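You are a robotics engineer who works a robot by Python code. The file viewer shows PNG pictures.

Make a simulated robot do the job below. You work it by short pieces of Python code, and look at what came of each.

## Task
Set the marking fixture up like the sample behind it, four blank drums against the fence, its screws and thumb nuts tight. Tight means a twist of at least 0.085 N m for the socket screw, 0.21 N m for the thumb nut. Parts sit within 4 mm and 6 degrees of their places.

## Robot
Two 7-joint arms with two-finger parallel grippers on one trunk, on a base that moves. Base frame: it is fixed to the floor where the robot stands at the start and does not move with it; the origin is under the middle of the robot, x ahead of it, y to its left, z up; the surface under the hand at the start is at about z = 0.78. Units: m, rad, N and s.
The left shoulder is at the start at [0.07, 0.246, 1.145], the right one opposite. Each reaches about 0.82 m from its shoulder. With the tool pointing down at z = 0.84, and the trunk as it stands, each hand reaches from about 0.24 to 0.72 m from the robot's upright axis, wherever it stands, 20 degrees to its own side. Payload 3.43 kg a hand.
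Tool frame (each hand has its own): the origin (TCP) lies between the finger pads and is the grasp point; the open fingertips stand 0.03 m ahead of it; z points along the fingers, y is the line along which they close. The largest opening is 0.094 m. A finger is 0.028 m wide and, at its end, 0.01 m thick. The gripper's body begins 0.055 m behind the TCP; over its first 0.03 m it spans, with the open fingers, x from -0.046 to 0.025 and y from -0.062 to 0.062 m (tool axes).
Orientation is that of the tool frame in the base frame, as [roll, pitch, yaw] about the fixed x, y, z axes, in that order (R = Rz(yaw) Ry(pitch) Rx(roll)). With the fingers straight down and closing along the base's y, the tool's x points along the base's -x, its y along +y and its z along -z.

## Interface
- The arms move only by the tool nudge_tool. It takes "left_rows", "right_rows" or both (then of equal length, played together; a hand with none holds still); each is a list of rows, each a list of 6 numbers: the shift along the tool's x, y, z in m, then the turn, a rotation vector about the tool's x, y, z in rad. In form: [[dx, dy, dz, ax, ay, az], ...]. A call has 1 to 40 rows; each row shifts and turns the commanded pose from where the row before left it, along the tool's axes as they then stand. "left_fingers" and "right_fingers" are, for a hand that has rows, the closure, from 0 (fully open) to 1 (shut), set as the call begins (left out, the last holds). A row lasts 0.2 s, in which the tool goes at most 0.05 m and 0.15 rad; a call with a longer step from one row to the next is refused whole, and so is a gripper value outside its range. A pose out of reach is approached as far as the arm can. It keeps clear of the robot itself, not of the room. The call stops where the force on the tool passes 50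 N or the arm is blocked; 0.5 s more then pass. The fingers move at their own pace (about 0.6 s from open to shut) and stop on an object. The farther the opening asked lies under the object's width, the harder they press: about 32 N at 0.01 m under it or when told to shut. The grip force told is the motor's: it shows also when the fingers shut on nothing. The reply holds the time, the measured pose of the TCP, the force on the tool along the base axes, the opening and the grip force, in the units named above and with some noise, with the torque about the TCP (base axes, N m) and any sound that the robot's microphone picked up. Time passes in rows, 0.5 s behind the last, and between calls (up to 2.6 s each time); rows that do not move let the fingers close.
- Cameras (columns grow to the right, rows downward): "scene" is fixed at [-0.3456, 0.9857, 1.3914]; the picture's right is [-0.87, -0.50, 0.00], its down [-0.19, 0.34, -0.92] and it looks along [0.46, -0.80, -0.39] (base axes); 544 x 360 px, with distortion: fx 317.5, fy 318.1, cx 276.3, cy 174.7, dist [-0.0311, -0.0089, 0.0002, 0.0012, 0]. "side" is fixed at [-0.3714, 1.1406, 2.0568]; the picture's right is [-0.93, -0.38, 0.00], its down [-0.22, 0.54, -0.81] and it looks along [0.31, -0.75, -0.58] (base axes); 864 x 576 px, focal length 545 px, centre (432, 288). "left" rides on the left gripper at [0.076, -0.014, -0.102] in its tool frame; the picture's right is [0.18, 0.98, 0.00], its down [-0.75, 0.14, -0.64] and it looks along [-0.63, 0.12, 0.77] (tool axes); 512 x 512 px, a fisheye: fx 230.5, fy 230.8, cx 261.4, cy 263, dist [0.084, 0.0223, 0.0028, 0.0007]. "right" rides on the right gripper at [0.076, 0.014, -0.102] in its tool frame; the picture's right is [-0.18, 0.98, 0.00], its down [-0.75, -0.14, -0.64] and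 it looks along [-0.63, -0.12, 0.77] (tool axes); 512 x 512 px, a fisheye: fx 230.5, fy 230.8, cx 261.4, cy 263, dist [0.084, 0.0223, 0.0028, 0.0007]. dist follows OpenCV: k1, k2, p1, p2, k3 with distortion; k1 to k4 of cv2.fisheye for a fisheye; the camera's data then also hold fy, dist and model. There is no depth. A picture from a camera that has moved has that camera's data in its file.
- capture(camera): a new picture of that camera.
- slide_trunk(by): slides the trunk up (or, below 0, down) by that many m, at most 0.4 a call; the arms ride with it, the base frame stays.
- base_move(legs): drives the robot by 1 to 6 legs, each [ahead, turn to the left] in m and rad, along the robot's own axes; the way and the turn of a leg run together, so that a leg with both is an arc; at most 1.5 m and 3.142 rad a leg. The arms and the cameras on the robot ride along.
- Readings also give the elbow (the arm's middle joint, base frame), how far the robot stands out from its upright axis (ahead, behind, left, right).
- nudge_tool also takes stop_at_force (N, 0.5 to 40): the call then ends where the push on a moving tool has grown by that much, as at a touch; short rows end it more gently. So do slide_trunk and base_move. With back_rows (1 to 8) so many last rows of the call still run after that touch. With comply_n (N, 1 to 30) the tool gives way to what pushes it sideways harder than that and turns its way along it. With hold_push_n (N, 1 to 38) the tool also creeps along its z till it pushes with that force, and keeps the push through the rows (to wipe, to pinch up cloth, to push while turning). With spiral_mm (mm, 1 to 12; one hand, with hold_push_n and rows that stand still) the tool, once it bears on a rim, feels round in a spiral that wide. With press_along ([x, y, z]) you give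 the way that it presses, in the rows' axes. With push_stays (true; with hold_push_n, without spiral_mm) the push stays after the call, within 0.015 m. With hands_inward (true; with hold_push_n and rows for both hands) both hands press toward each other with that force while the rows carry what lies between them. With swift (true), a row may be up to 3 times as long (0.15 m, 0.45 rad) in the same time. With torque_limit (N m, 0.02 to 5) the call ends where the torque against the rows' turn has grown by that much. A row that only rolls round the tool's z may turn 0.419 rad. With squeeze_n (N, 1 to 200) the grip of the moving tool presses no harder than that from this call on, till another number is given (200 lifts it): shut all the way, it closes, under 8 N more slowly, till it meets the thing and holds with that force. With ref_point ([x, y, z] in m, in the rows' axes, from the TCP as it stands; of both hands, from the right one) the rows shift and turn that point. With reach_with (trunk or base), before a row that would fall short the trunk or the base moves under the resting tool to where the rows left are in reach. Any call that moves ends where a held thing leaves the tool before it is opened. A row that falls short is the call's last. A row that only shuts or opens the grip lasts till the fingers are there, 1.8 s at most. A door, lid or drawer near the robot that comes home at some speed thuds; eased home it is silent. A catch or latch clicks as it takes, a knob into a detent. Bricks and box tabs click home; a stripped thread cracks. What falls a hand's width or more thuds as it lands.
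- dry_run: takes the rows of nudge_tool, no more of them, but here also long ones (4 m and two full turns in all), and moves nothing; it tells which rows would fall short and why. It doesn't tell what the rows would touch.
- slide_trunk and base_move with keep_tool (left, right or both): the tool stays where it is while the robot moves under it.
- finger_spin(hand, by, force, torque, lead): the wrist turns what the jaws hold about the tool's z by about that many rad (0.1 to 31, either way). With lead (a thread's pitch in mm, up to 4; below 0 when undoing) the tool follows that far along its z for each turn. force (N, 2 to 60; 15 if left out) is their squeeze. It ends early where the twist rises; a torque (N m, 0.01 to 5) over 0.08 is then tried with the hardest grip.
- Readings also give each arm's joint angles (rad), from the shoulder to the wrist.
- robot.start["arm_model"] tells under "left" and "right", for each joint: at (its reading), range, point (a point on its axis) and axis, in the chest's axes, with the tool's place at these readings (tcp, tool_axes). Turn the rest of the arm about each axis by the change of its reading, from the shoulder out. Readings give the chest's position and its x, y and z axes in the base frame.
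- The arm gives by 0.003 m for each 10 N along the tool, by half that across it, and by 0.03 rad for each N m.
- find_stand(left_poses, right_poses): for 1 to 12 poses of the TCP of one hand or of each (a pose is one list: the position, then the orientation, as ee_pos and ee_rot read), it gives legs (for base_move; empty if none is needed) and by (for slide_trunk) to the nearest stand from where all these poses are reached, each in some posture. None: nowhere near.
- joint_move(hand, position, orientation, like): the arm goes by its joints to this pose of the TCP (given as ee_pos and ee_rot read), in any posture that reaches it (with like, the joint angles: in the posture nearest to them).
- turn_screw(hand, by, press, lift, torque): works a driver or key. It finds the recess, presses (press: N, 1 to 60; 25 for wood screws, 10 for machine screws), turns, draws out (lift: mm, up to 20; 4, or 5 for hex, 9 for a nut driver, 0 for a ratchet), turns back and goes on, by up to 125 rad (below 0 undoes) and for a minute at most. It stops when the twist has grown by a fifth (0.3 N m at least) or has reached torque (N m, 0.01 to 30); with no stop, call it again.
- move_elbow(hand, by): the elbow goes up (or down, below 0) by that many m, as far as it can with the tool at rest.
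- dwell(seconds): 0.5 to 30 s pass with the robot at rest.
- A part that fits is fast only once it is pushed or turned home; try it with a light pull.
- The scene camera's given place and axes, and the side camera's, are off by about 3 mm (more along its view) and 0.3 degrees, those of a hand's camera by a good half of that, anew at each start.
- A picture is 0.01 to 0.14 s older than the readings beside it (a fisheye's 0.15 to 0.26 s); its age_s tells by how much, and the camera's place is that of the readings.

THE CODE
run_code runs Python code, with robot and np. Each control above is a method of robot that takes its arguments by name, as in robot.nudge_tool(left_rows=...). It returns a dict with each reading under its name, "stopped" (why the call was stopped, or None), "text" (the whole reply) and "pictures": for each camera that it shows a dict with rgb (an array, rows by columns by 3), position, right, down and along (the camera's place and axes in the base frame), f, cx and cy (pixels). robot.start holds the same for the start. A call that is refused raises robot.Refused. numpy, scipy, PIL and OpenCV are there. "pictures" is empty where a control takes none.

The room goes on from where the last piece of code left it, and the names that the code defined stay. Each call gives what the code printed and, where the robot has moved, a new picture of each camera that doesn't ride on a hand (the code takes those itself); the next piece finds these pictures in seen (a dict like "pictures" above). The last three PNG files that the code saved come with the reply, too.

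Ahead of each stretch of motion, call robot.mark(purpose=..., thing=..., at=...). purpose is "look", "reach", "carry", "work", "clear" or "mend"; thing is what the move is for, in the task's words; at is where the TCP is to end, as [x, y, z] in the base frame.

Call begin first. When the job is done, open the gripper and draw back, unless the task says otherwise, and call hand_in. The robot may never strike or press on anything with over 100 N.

Request:
begin()

```text
The code runs in /workdir/runs/start0.
time: 0.0
left_ee_pos: [0.4205, 0.4098, 1.1236]
left_ee_rot: [3.139, -0.002, -3.141]
left_ft_force: [0.2, -0.5, -0.4]
left_torque: [-0.01, 0.0, 0.02]
left_width: 0.0938
left_finger_force: 0.0
left_joint angles: [2.96, -0.044, -0.504, 1.862, 0.52, -1.351, -0.168]
left_elbow: [0.1484, 0.2472, 1.4247]
right_ee_pos: [0.4892, -0.008, 1.1376]
right_ee_rot: [3.14, -0.001, -3.142]
right_ft_force: [-0.5, 0.0, 0.1]
right_torque: [0.01, 0.02, -0.03]
right_width: 0.0939
right_finger_force: 0.0
right_joint angles: [2.686, -0.119, 0.585, 1.405, 0.29, -1.541, 1.073]
right_elbow: [0.2173, -0.1945, 1.3911]
trunk travel left (down, up): [-0.725, 0.115]
robot x, y, heading: [-0.0, 0.0021, -0.002]
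stands out: [0.548, 0.272, 0.472, 0.309]
chest position: [-0.0002, 0.0009, 1.1455]
chest axes: [[1.0, 0.0, -0.0001], [0.0, 1.0, -0.0001], [0.0001, 0.0001, 1.0]]
at 0 s; pictures: scene, side
```

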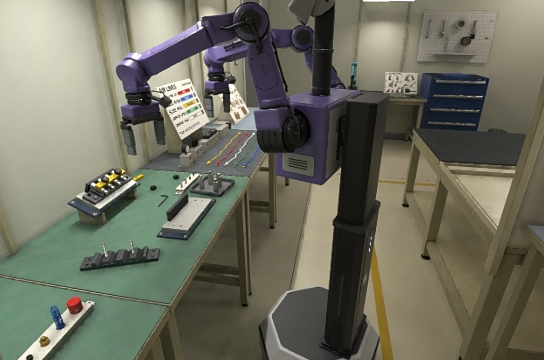

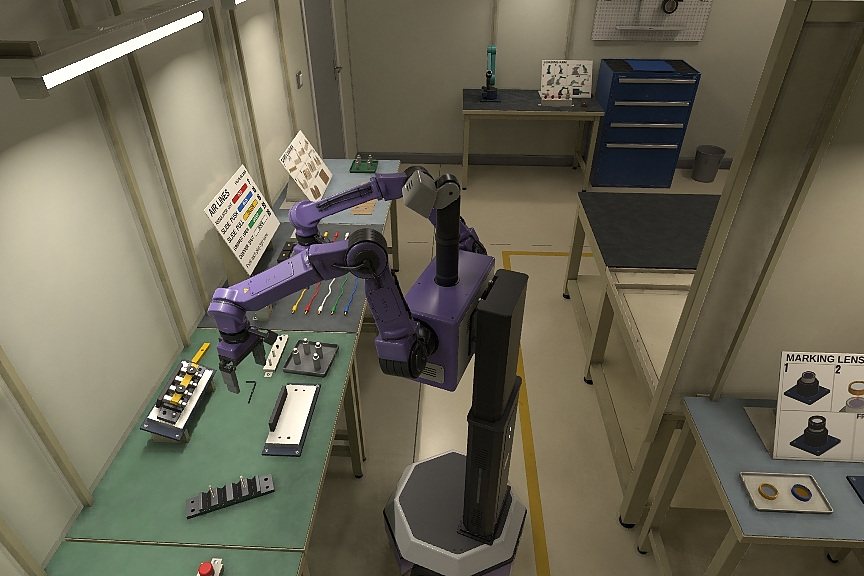

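```python
from PIL import Image
import cv2, json
print({k:(v if k not in('pictures',) else list(v.keys())) for k,v in robot.start.items() if k not in ('text',)})
P={}
for c in ['left','right','scene','side']:
    r=robot.capture(camera=c)
    P[c]=r['pictures'][c]
    print(c,{k:v for k,v in P[c].items() if k!='rgb'})
Image.fromarray(P['left']['rgb']).resize((1024,1024),Image.LANCZOS).save('l.png')
Image.fromarray(P['right']['rgb']).resize((1024,1024),Image.LANCZOS).save('r.png')
Image.fromarray(P['side']['rgb'][300:560,110:370]).resize((1040,1040),Image.LANCZOS).save('s.png')
```

```text
{'stopped': None, 'time': 0.0, 'left_ee_pos': [0.4205, 0.4098, 1.1236], 'left_ee_rot': [3.139, -0.002, -3.141], 'left_ft_force': [0.2, -0.5, -0.4], 'left_torque': [-0.01, 0.0, 0.02], 'left_width': 0.0938, 'left_finger_force': 0.0, 'left_joint angles': [2.96, -0.044, -0.504, 1.862, 0.52, -1.351, -0.168], 'left_elbow': [0.1484, 0.2472, 1.4247], 'right_ee_pos': [0.4892, -0.008, 1.1376], 'right_ee_rot': [3.14, -0.001, -3.142], 'right_ft_force': [-0.5, 0.0, 0.1], 'right_torque': [0.01, 0.02, -0.03], 'right_width': 0.0939, 'right_finger_force': 0.0, 'right_joint angles': [2.686, -0.119, 0.585, 1.405, 0.29, -1.541, 1.073], 'right_elbow': [0.2173, -0.1945, 1.3911], 'trunk travel left (down, up)': [-0.725, 0.115], 'robot x, y, heading': [-0.0, 0.0021, -0.002], 'stands out': [0.548, 0.272, 0.472, 0.309], 'chest position': [-0.0002, 0.0009, 1.1455], 'chest axes': [[1.0, 0.0, -0.0001], [0.0, 1.0, -0.0001], [0.0001, 0.0001, 1.0]], 'pictures': ['scene', 'right', 'left', 'side'], 'arm_model': {'left': {'at': [2.96008, -0.04416, -0.50388, 1.86174, 0.51924, -1.35123, -0.16738], 'range': [[-1.15192, 2.96706], [-0.40143, 2.56563], [-2.56563, 2.56563], [0.03491, 2.51327], [-2.86234, 2.86234], [-2.86234, 2.86234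], [-3.00197, 3.00197]], 'point': [[0.0699, 0.1769, 0.0001], [0.0699, 0.2461, 0.0001], [0.0855, 0.2423, 0.0855], [0.1477, 0.2476, 0.2806], [0.2434, 0.3013, 0.2631], [0.4201, 0.4093, 0.1692], [0.4201, 0.4093, 0.1142]], 'axis': [[0.0, -1.0, -0.0001], [-0.9836, 0.0, 0.1804], [-0.1802, 0.0443, -0.9826], [-0.4679, 0.8749, 0.1252], [-0.7772, -0.4748, 0.413], [0.1439, -0.8539, 0.5001], [-0.0006, -0.0002, 1.0]], 'slides': [False, False, False, False, False, False, False], 'tcp': [0.4202, 0.4093, -0.0208], 'tool_axes': [[-1.0, 0.0002, -0.0006], [0.0002, 1.0, 0.0002], [0.0006, 0.0002, -1.0]]}, 'right': {'at': [2.68554, -0.11781, 0.58451, 1.40482, 0.28972, -1.54078, 1.0739], 'range': [[-1.15192, 2.96706], [-0.40143, 2.56563], [-2.56563, 2.56563], [0.03491, 2.51327], [-2.86234, 2.86234], [-2.86234, 2.86234], [-3.00197, 3.00197]], 'point': [[0.0699, -0.1772, 0.0001], [0.0699, -0.2464, 0.0], [0.1078, -0.2362, 0.0775], [0.2178, -0.1962, 0.2456], [0.3109, -0.1355, 0.2446], [0.4888, -0.0081, 0.1827], [0.4889, -0.0081, 0.1277]], 'axis': [[0.0, -1.0, -0.0001], [0.8978, 0.0001, -0.4404], [0.4373, 0.1174, 0.8916], [-0.5386, 0.8282, 0.1551], [0.7825, 0.5599, -0.2723], [0.7611, -0.4134, -0.4998], [0.0005, 0.0001, -1.0]], 'slides': [False, False, False, False, False, False, False], 'tcp': [0.4889, -0.0081, -0.0073], 'tool_axes': [[-1.0, 0.0009, -0.0005], [0.0009, 1.0, 0.0001], [0.0005, 0.0001, -1.0]]}}}
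left {'position': array([0.346 , 0.3942, 1.2268]), 'right': array([-0.1847,  0.9828, -0.0015]), 'down': array([0.7535, 0.1426, 0.6418]), 'along': array([ 0.631 ,  0.1174, -0.7668]), 'f': 230.5, 'cx': 261.4, 'cy': 263.0, 'fy': 230.8, 'dist': array([0.084 , 0.0223, 0.0028, 0.0007]), 'model': 'fisheye', 'age_s': 0.248}
right {'position': array([0.414 , 0.0062, 1.2397]), 'right': array([ 1.856e-01,  9.826e-01, -6.000e-04]), 'down': array([ 0.7537, -0.142 ,  0.6417]), 'along': array([ 0.6304, -0.1197, -0.7669]), 'f': 230.5, 'cx': 261.4, 'cy': 263.0, 'fy': 230.8, 'dist': array([0.084 , 0.0223, 0.0028, 0.0007]), 'model': 'fisheye', 'age_s': 0.234}
scene {'position': array([-0.3456,  0.9857,  1.3914]), 'right': array([-0.8672, -0.498 ,  0.    ]), 'down': array([-0.1947,  0.339 , -0.9204]), 'along': array([ 0.4584, -0.7982, -0.3909]), 'f': 317.5, 'cx': 276.3, 'cy': 174.7, 'fy': 318.1, 'dist': array([-0.0311, -0.0089,  0.0002,  0.0012,  0.    ]), 'model': 'radial', 'age_s': 0.048}
side {'position': array([-0.3714,  1.1406,  2.0568]), 'right': array([-0.926 , -0.3776,  0.    ]), 'down': array([-0.2188,  0.5367, -0.8149]), 'along': array([ 0.3077, -0.7546, -0.5796]), 'f': 544.6, 'cx': 432.0, 'cy': 288.0, 'age_s': 0.018}
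at 0 s; pictures: l.png, r.png, s.png
```

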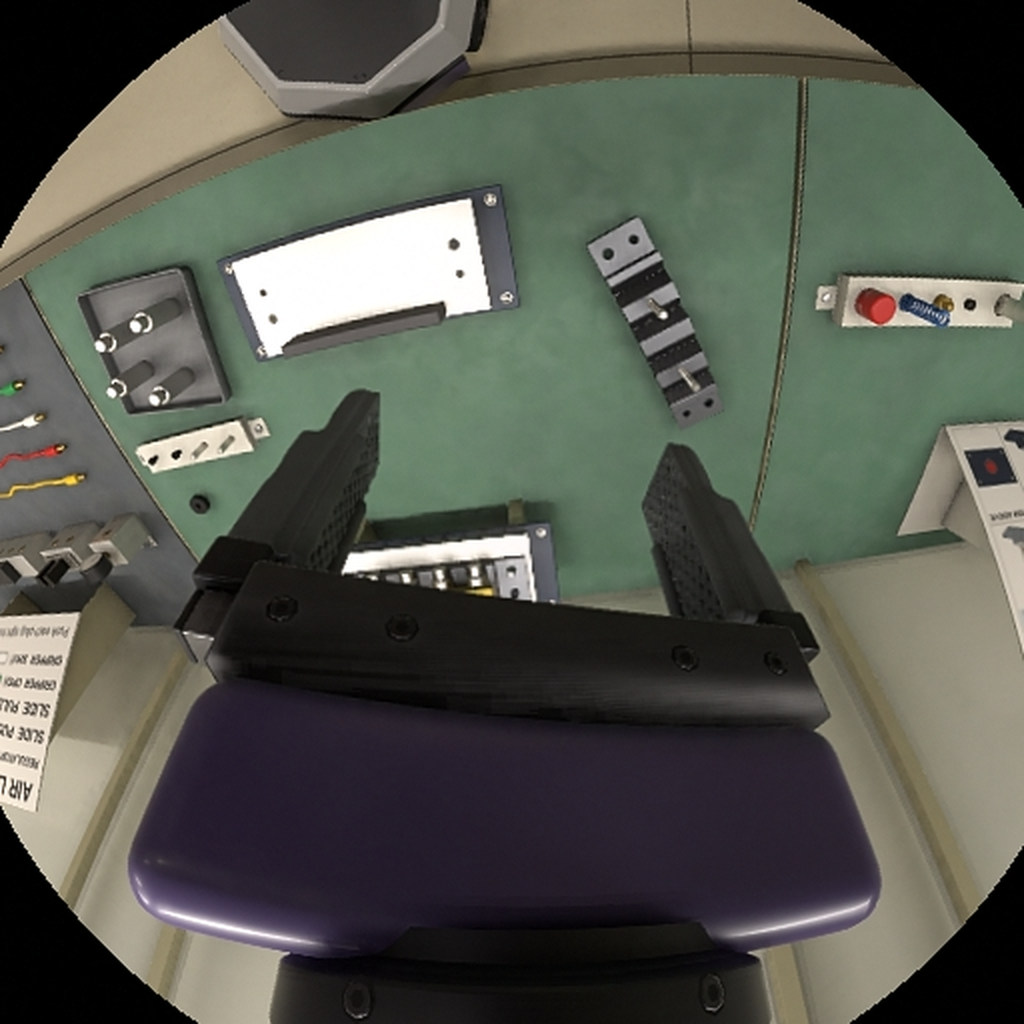

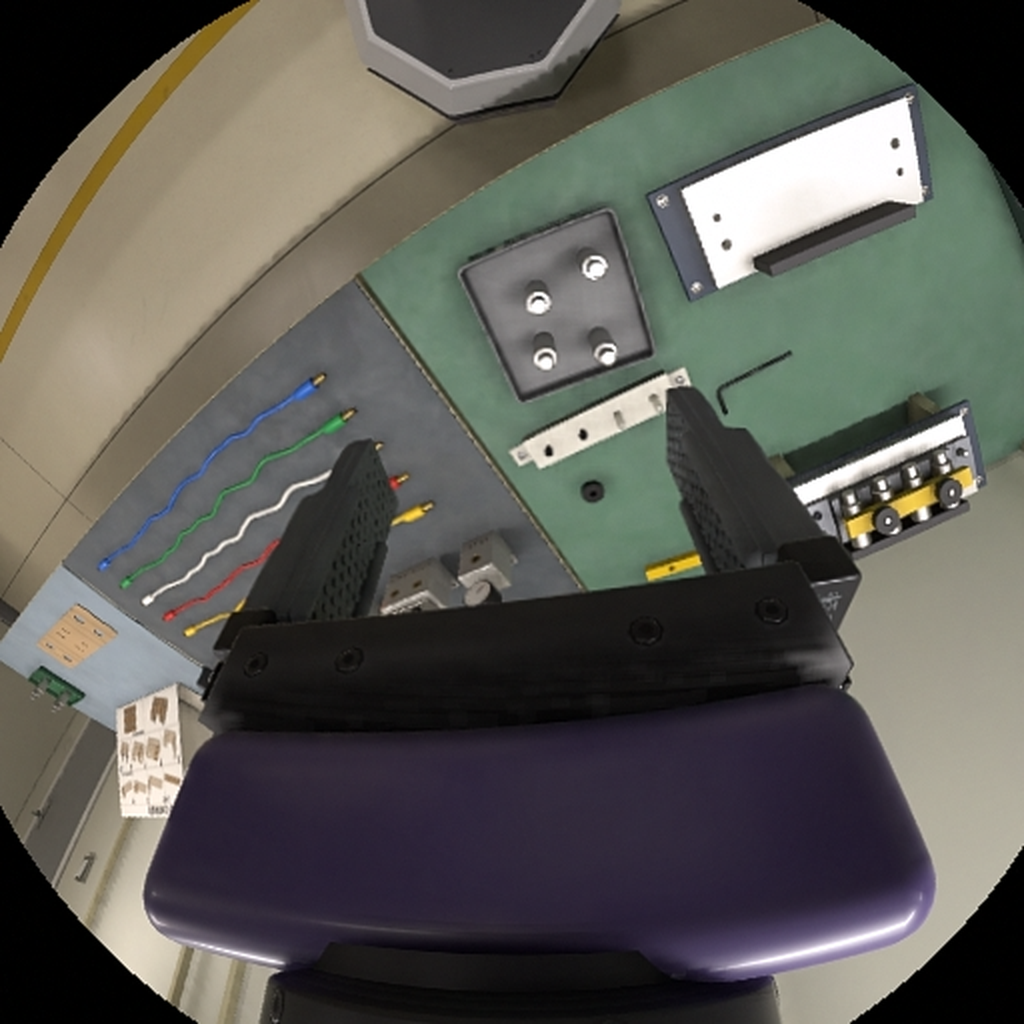

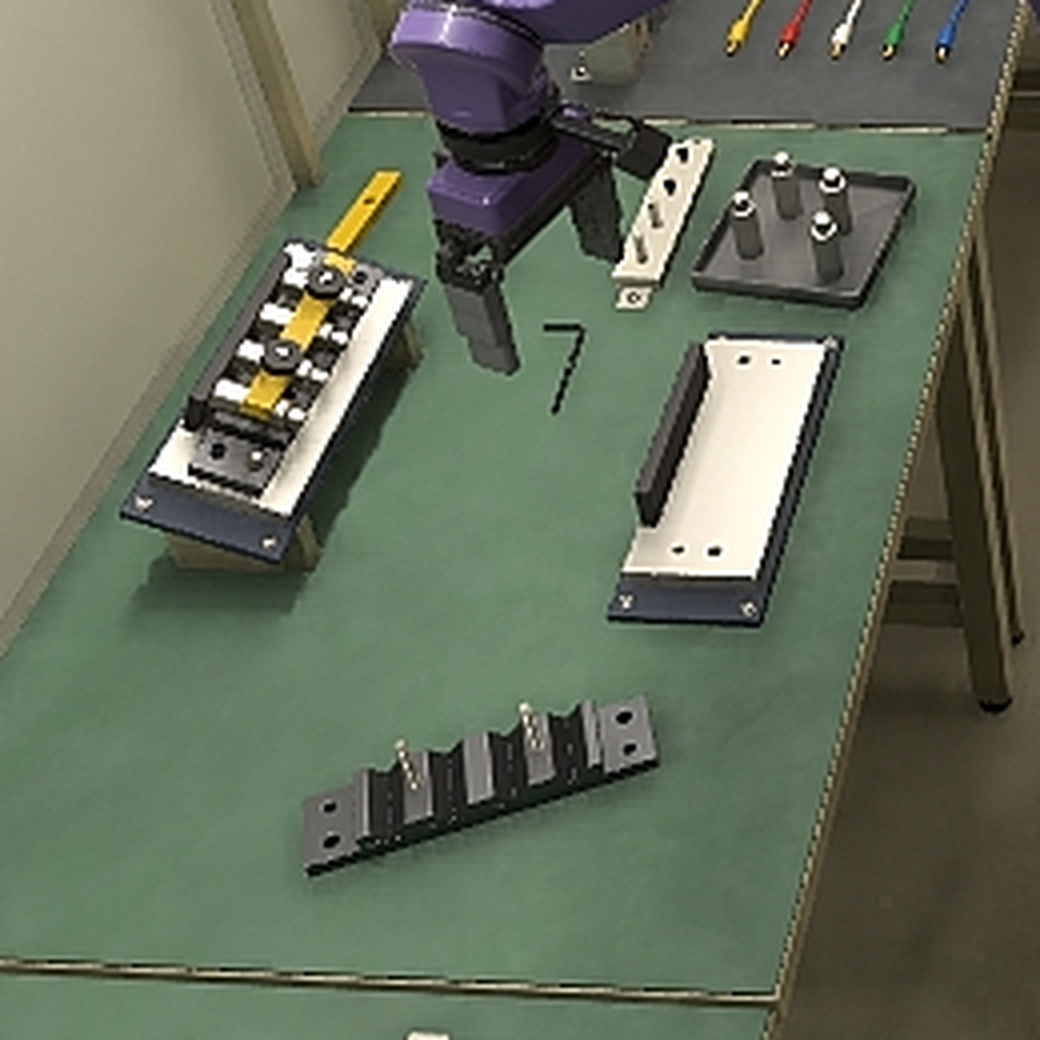

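```python
from scipy.spatial.transform import Rotation as Rot
def cap(c,n=1):
    ims=[];pos=[]
    for i in range(n):
        r=robot.capture(camera=c); p=dict(r['pictures'][c]); ims.append(p['rgb'].astype(np.float32)); pos.append(p)
    p=dict(pos[-1]); p['rgb']=np.mean(ims,0)
    for k in ('position','right','down','along'): p[k]=np.mean([q[k] for q in pos],0)
    p['read']={k:v for k,v in r.items() if k not in('pictures','text')}
    p['cam']=c
    return p
def camR(p):
    R=np.array([p['right'],p['down'],p['along']]); u,s,vt=np.linalg.svd(R); return u@vt
def proj(p,X):
    X=np.asarray(X,float); sh=X.shape[:-1]; X=X.reshape(-1,3)
    c=(X-p['position'])@camR(p).T
    f=p['f']; fy=p.get('fy',f)
    if p.get('model')=='fisheye':
        r=np.hypot(c[:,0],c[:,1]); th=np.arctan2(r,c[:,2]); k=p['dist']
        td=th*(1+k[0]*th**2+k[1]*th**4+k[2]*th**6+k[3]*th**8)
        x=c[:,0]/np.maximum(r,1e-12)*td; y=c[:,1]/np.maximum(r,1e-12)*td
    else:
        x=c[:,0]/c[:,2]; y=c[:,1]/c[:,2]
        if 'dist' in p:
            k1,k2,p1,p2,k3=p['dist']; r2=x*x+y*y; s=1+k1*r2+k2*r2**2+k3*r2**3
            x,y=x*s+2*p1*x*y+p2*(r2+2*x*x), y*s+p1*(r2+2*y*y)+2*p2*x*y
    return np.stack([f*x+p['cx'],fy*y+p['cy']],-1).reshape(sh+(2,))
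def ray(p,uv):
    u,v=uv; f=p['f']; fy=p.get('fy',f); x=(u-p['cx'])/f; y=(v-p['cy'])/fy
    if p.get('model')=='fisheye':
        td=np.hypot(x,y); th=td; k=p['dist']
        for i in range(30):
            g=th*(1+k[0]*th**2+k[1]*th**4+k[2]*th**6+k[3]*th**8)-td
            th-=g/(1+3*k[0]*th**2+5*k[1]*th**4+7*k[2]*th**6+9*k[3]*th**8)
        d=np.array([x/td*np.sin(th),y/td*np.sin(th),np.cos(th)])
    else:
        if 'dist' in p:
            q=cv2.undistortPoints(np.array([[[x,y]]],float),np.eye(3),np.array(p['dist'],float))[0,0]; x,y=q
        d=np.array([x,y,1.]); d/=np.linalg.norm(d)
    return camR(p).T@d
def onz(p,uv,z):
    d=ray(p,uv); return p['position']+d*(z-p['position'][2])/d[2]
def tri(obs):
    A=np.zeros((3,3));b=np.zeros(3)
    for p,uv in obs:
        d=ray(p,uv); M=np.eye(3)-np.outer(d,d); A+=M; b+=M@p['position']
    X=np.linalg.solve(A,b)
    return X,[np.round(proj(p,X)-uv,2) for p,uv in obs]
def crop(p,u0,v0,u1,v1,s=8,gam=1.0,grid=10,fn=None):
    im=np.clip(p['rgb'].astype(np.float32),0,255)
    M=np.array([[s,0,-u0*s],[0,s,-v0*s]],float)
    o=cv2.warpAffine(im,M,(int((u1-u0)*s),int((v1-v0)*s)),flags=cv2.INTER_CUBIC)
    o=(255*(np.clip(o,0,255)/255)**gam).astype(np.uint8).copy()
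    if grid:
        for u in range(int(np.ceil(u0/grid))*grid,int(u1),grid):
            x=int((u-u0)*s); cv2.line(o,(x,0),(x,8),(255,255,0),1); cv2.putText(o,str(u),(x+2,20),0,0.4,(255,255,0),1)
        for v in range(int(np.ceil(v0/grid))*grid,int(v1),grid):
            y=int((v-v0)*s); cv2.line(o,(0,y),(8,y),(255,255,0),1); cv2.putText(o,str(v),(10,y+4),0,0.4,(255,255,0),1)
    if fn: Image.fromarray(o).save(fn)
    return o
def ortho(p,x0,x1,y0,y1,z,res=0.0005,gam=1.0,grid=0.02,fn=None):
    # up = +x, left = +y
    xs=np.arange(x1,x0,-res); ys=np.arange(y1,y0,-res)
    X,Y=np.meshgrid(xs,ys,indexing='ij'); uv=proj(p,np.stack([X,Y,np.full_like(X,z)],-1)).astype(np.float32)
    o=cv2.remap(p['rgb'].astype(np.float32),uv[...,0],uv[...,1],cv2.INTER_CUBIC)
    o=(255*(np.clip(o,0,255)/255)**gam).astype(np.uint8).copy()
    if grid:
        for x in np.arange(np.ceil(x0/grid)*grid,x1,grid):
            r=int(round((x1-x)/res)); cv2.line(o,(0,r),(10,r),(255,255,0),1); cv2.putText(o,'%.3f'%x,(12,r+4),0,0.4,(255,255,0),1)
        for y in np.arange(np.ceil(y0/grid)*grid,y1,grid):
            c=int(round((y1-y)/res)); cv2.line(o,(c,0),(c,10),(255,255,0),1); cv2.putText(o,'%.3f'%y,(c-15,22),0,0.4,(255,255,0),1)
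    if fn: Image.fromarray(o).save(fn)
    return o
S0={c:cap(c,8) for c in ['left','right','scene','side']}
print(S0['left']['read'])
crop(S0['right'],220,30,510,300,4,0.8,20,'a.png')
crop(S0['scene'],60,150,250,280,6,0.8,20,'b.png')
crop(S0['side'],130,325,250,455,8,0.8,10,'c.png')
```

```text
{'stopped': None, 'taken': ''}
at 0 s; pictures: a.png, b.png, c.png
```

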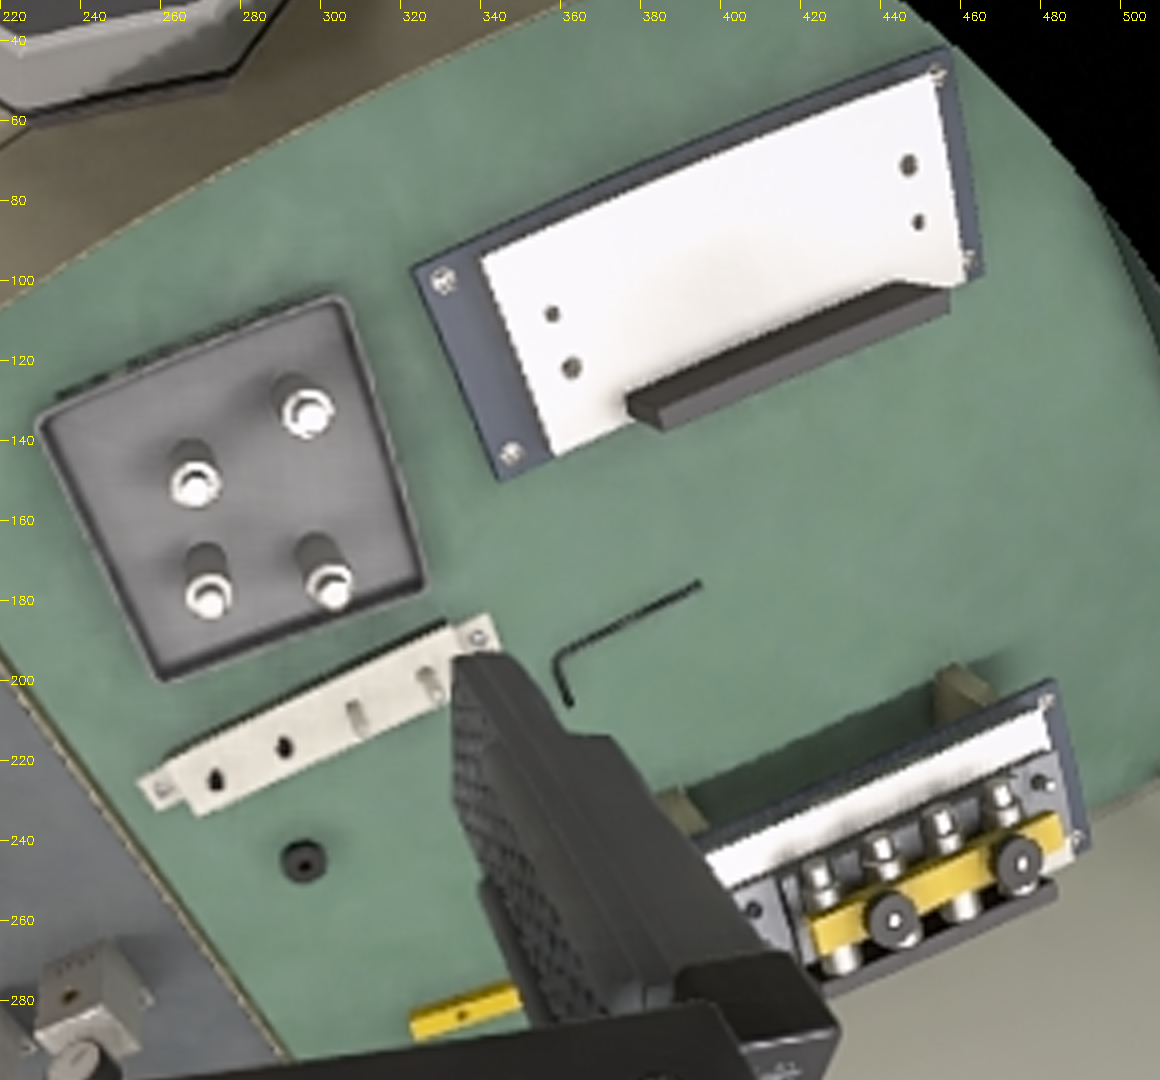

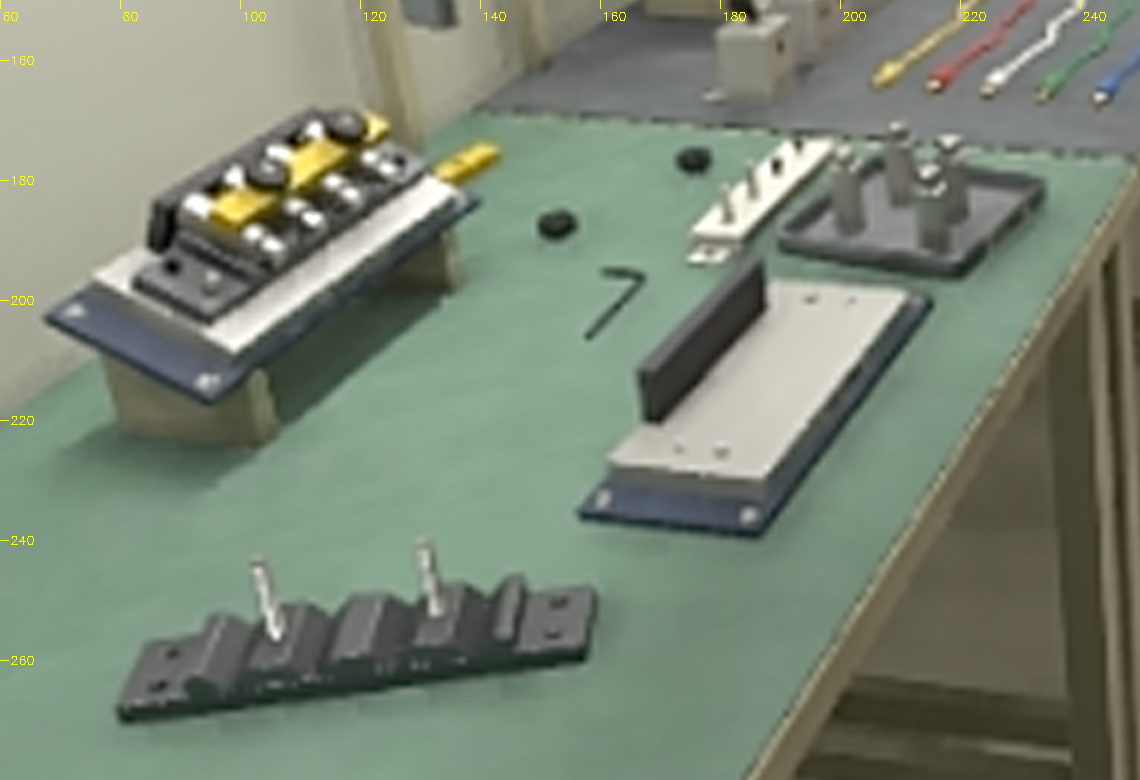

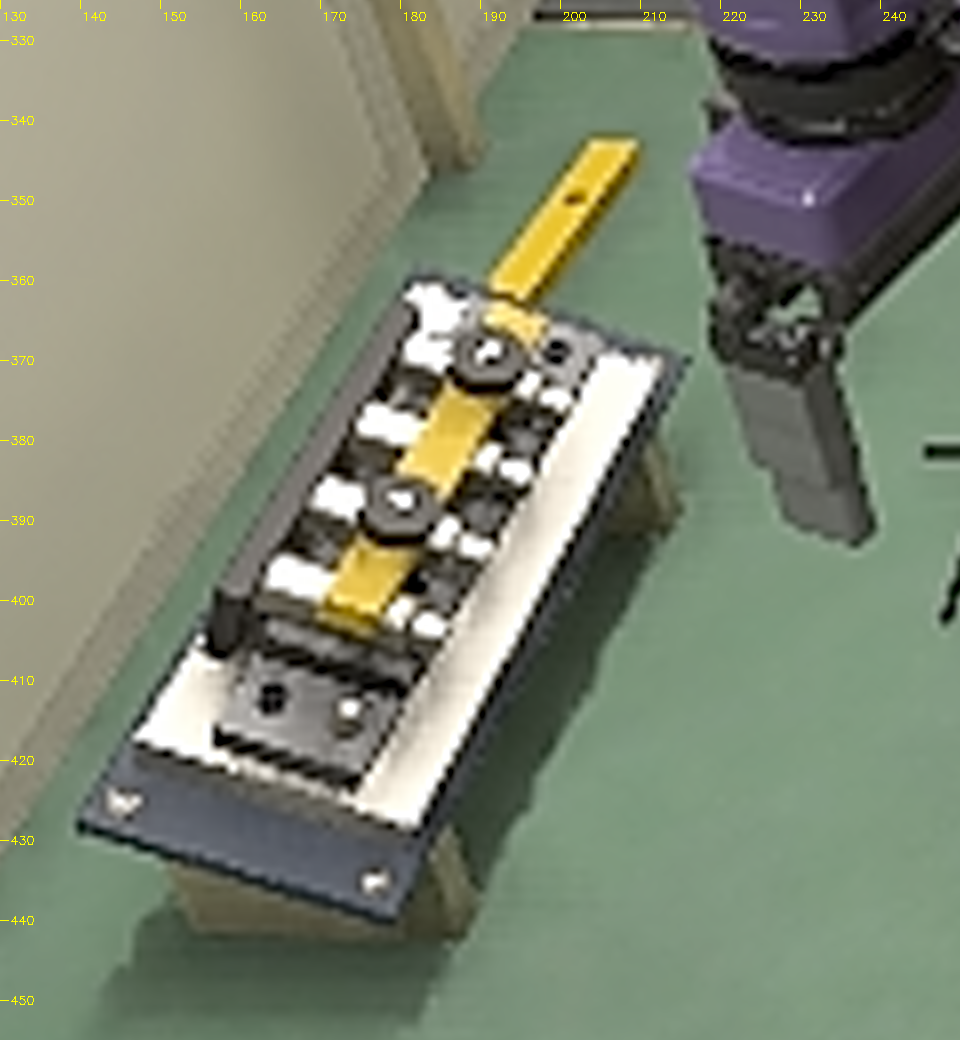

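```python
ortho(S0['left'],0.2,0.8,-0.15,0.7,0.79,0.0007,0.9,0.05,'a.png')
ortho(S0['right'],0.2,0.8,-0.15,0.7,0.79,0.0007,0.9,0.05,'b.png')
ortho(S0['side'],0.2,0.8,-0.15,0.7,0.79,0.0007,0.9,0.05,'c.png')
```

```text
at 0 s; pictures: a.png, b.png, c.png
```

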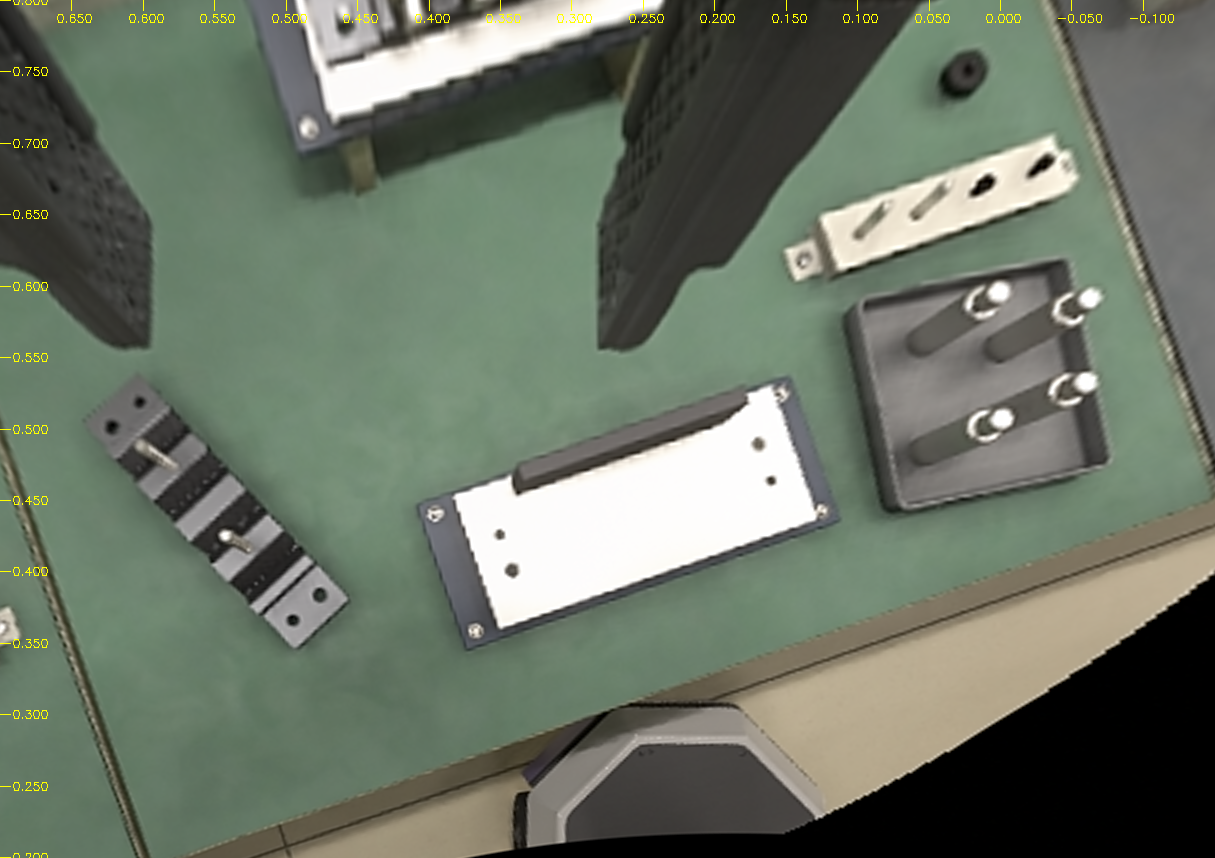

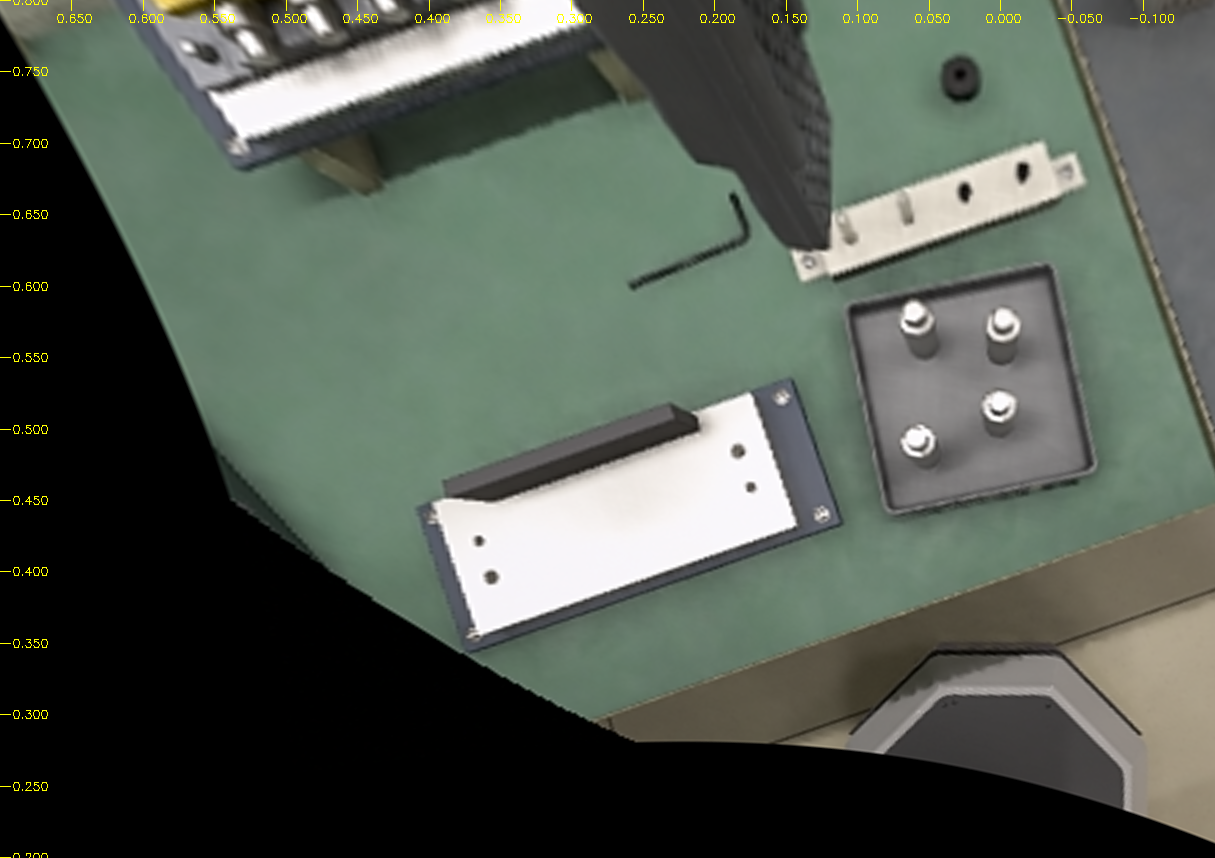

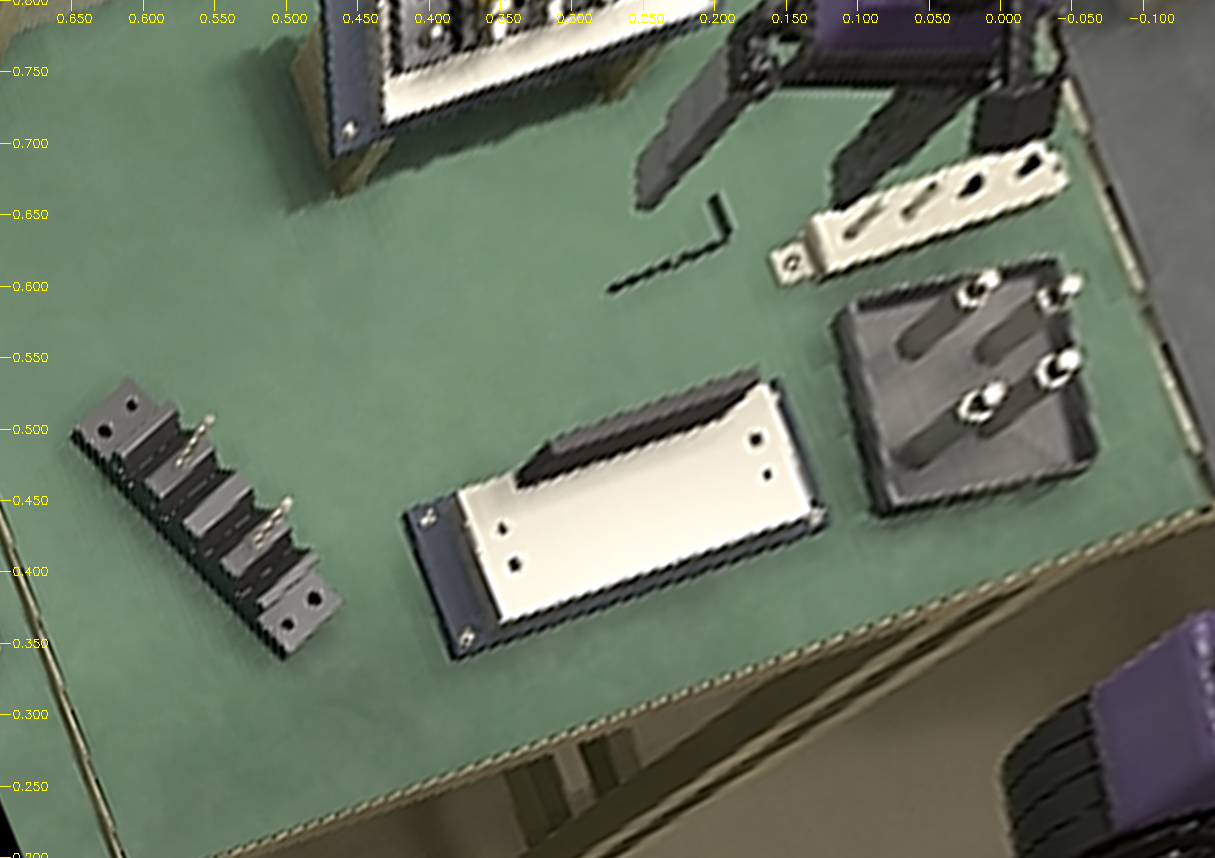

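```python
crop(S0['left'],280,95,375,225,9,0.8,10,'a.png')
crop(S0['left'],30,80,275,270,5,0.9,10,'b.png')
crop(S0['right'],385,190,505,290,10,0.8,10,'c.png')
```

```text
at 0 s; pictures: a.png, b.png, c.png
```

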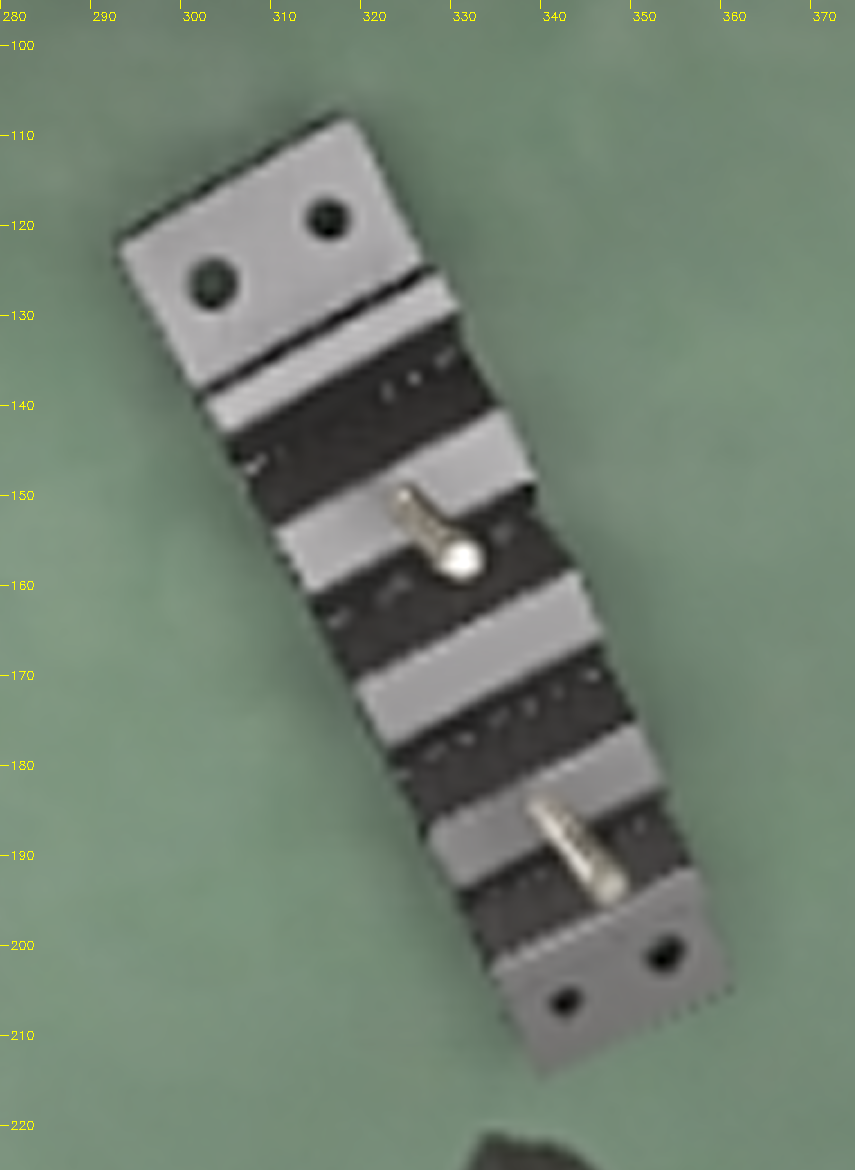

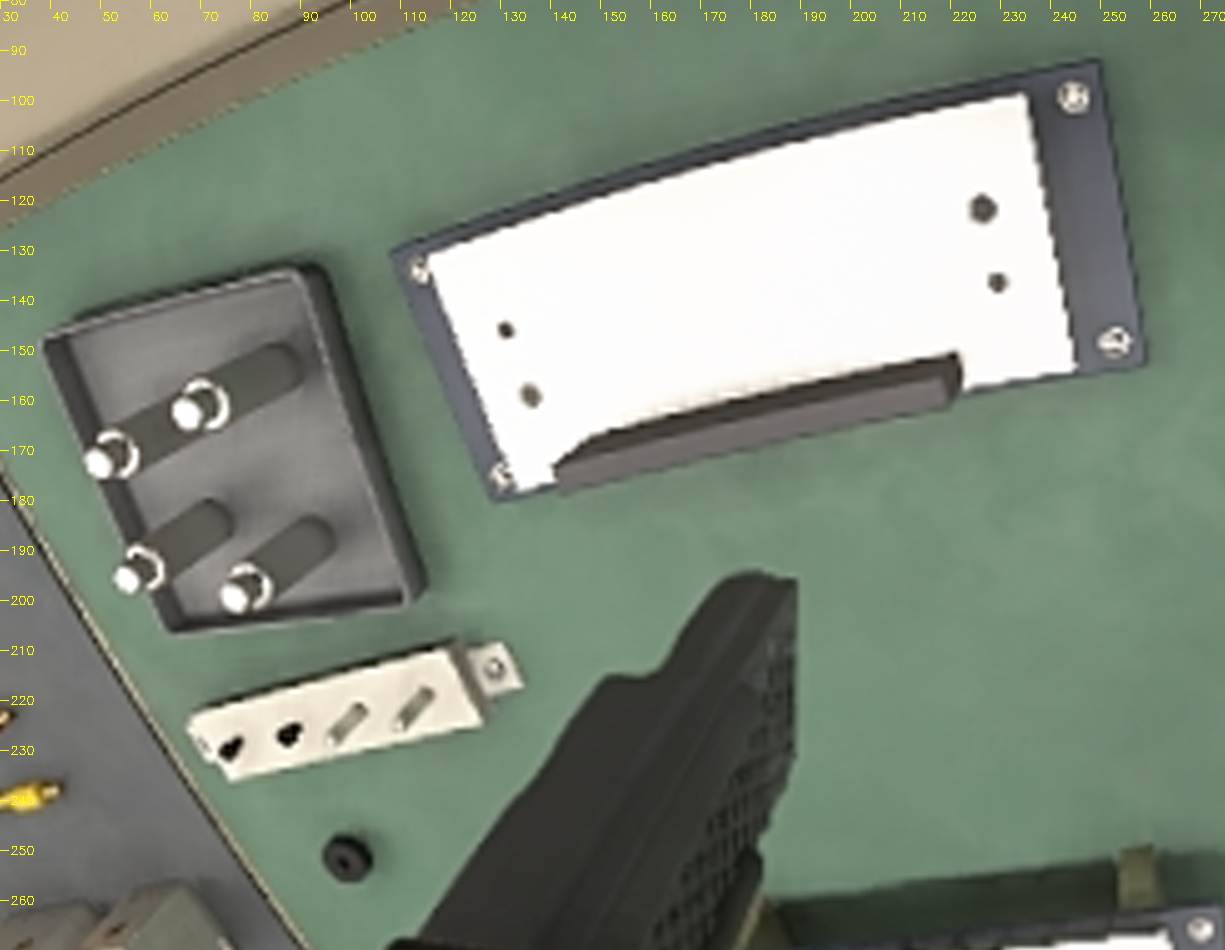

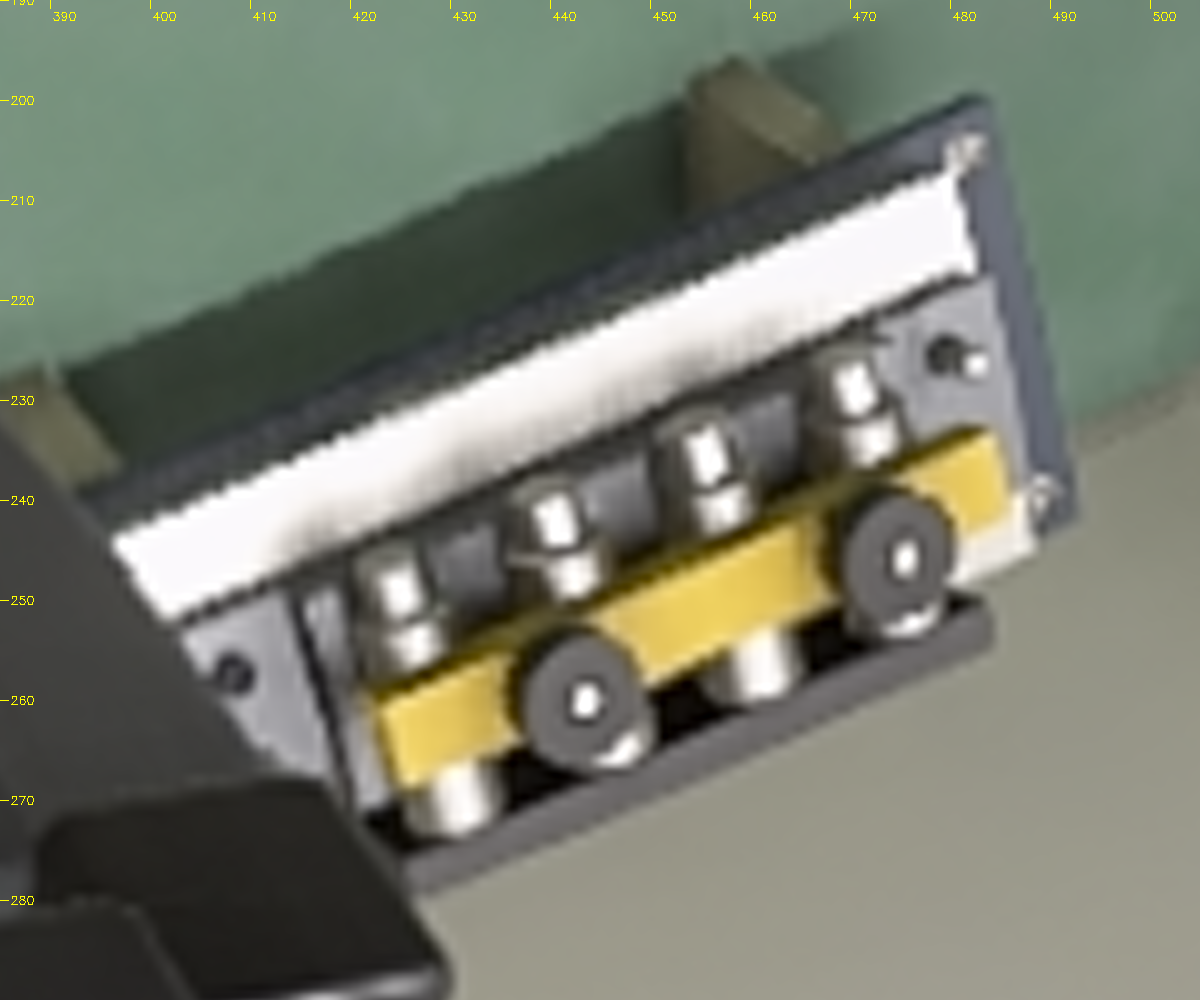

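```python
def blob(p,uv,r=4,dark=True,it=3):
    g=p['rgb'].mean(2) if p['rgb'].ndim==3 else p['rgb']
    u,v=uv
    for _ in range(it):
        s=8; n=int(r*s)
        xs=u+np.arange(-n,n+1)/s; ys=v+np.arange(-n,n+1)/s
        X,Y=np.meshgrid(xs,ys); w=cv2.remap(g.astype(np.float32),X.astype(np.float32),Y.astype(np.float32),cv2.INTER_CUBIC)
        R=np.hypot(X-u,Y-v); bg=np.median(w[(R>r*0.85)&(R<=r)])
        d=(bg-w) if dark else (w-bg); d=d*(R<=r); m=np.percentile(d[R<r*0.4],70)
        k=np.clip((d/m-0.35)/0.3,0,1); u=(k*X).sum()/k.sum(); v=(k*Y).sum()/k.sum()
    return np.array([u,v]),2*np.sqrt(k.sum()/np.pi)/s
L,Rr,SC,SD=S0['left'],S0['right'],S0['scene'],S0['side']
H={'nr':((131.1,145.9),(358,108.5)),'fr':((136.2,159),(363,121.8)),'nl':((226.5,121.7),(447,71)),'fl':((229.6,136.4),(449.5,85.5))}
HP={}
for k,(a,b) in H.items():
    a,da=blob(L,a,4.5); b,db=blob(Rr,b,4.5)
    X,e=tri([(L,a),(Rr,b)]); HP[k]=X
    print(k,X.round(4),e,da*np.linalg.norm(X-L['position'])/230,db*np.linalg.norm(X-Rr['position'])/230)
print(np.linalg.norm(HP['nr']-HP['nl']),np.linalg.norm(HP['fr']-HP['fl']),np.linalg.norm(HP['nr']-HP['fr']),np.linalg.norm(HP['nl']-HP['fl']))
crop(SD,175,465,285,525,10,0.8,10,'a.png')
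crop(SD,240,325,345,465,8,0.8,10,'b.png')
crop(Rr,245,160,405,295,7,0.8,10,'c.png')
```

```text
nr [0.4586 0.169  0.8059] [array([-0.08, -0.52]), array([0.14, 0.54])] 0.006839882944411141 0.007735895550551474
fr [0.483  0.1776 0.806 ] [array([-0.08, -0.58]), array([0.16, 0.6 ])] 0.008874022289662357 0.010501948343826893
nl [0.3979 0.3437 0.8065] [array([-0.02, -0.62]), array([0.07, 0.59])] 0.010118500718893558 0.011305313641631374
fl [0.4222 0.3519 0.8066] [array([-0.02, -0.49]), array([0.07, 0.47])] 0.007126948361509383 0.008273023729156254
0.18500024855643415 0.1846579056654317 0.02590797285475317 0.025653026090628608
at 0 s; pictures: a.png, b.png, c.png
```

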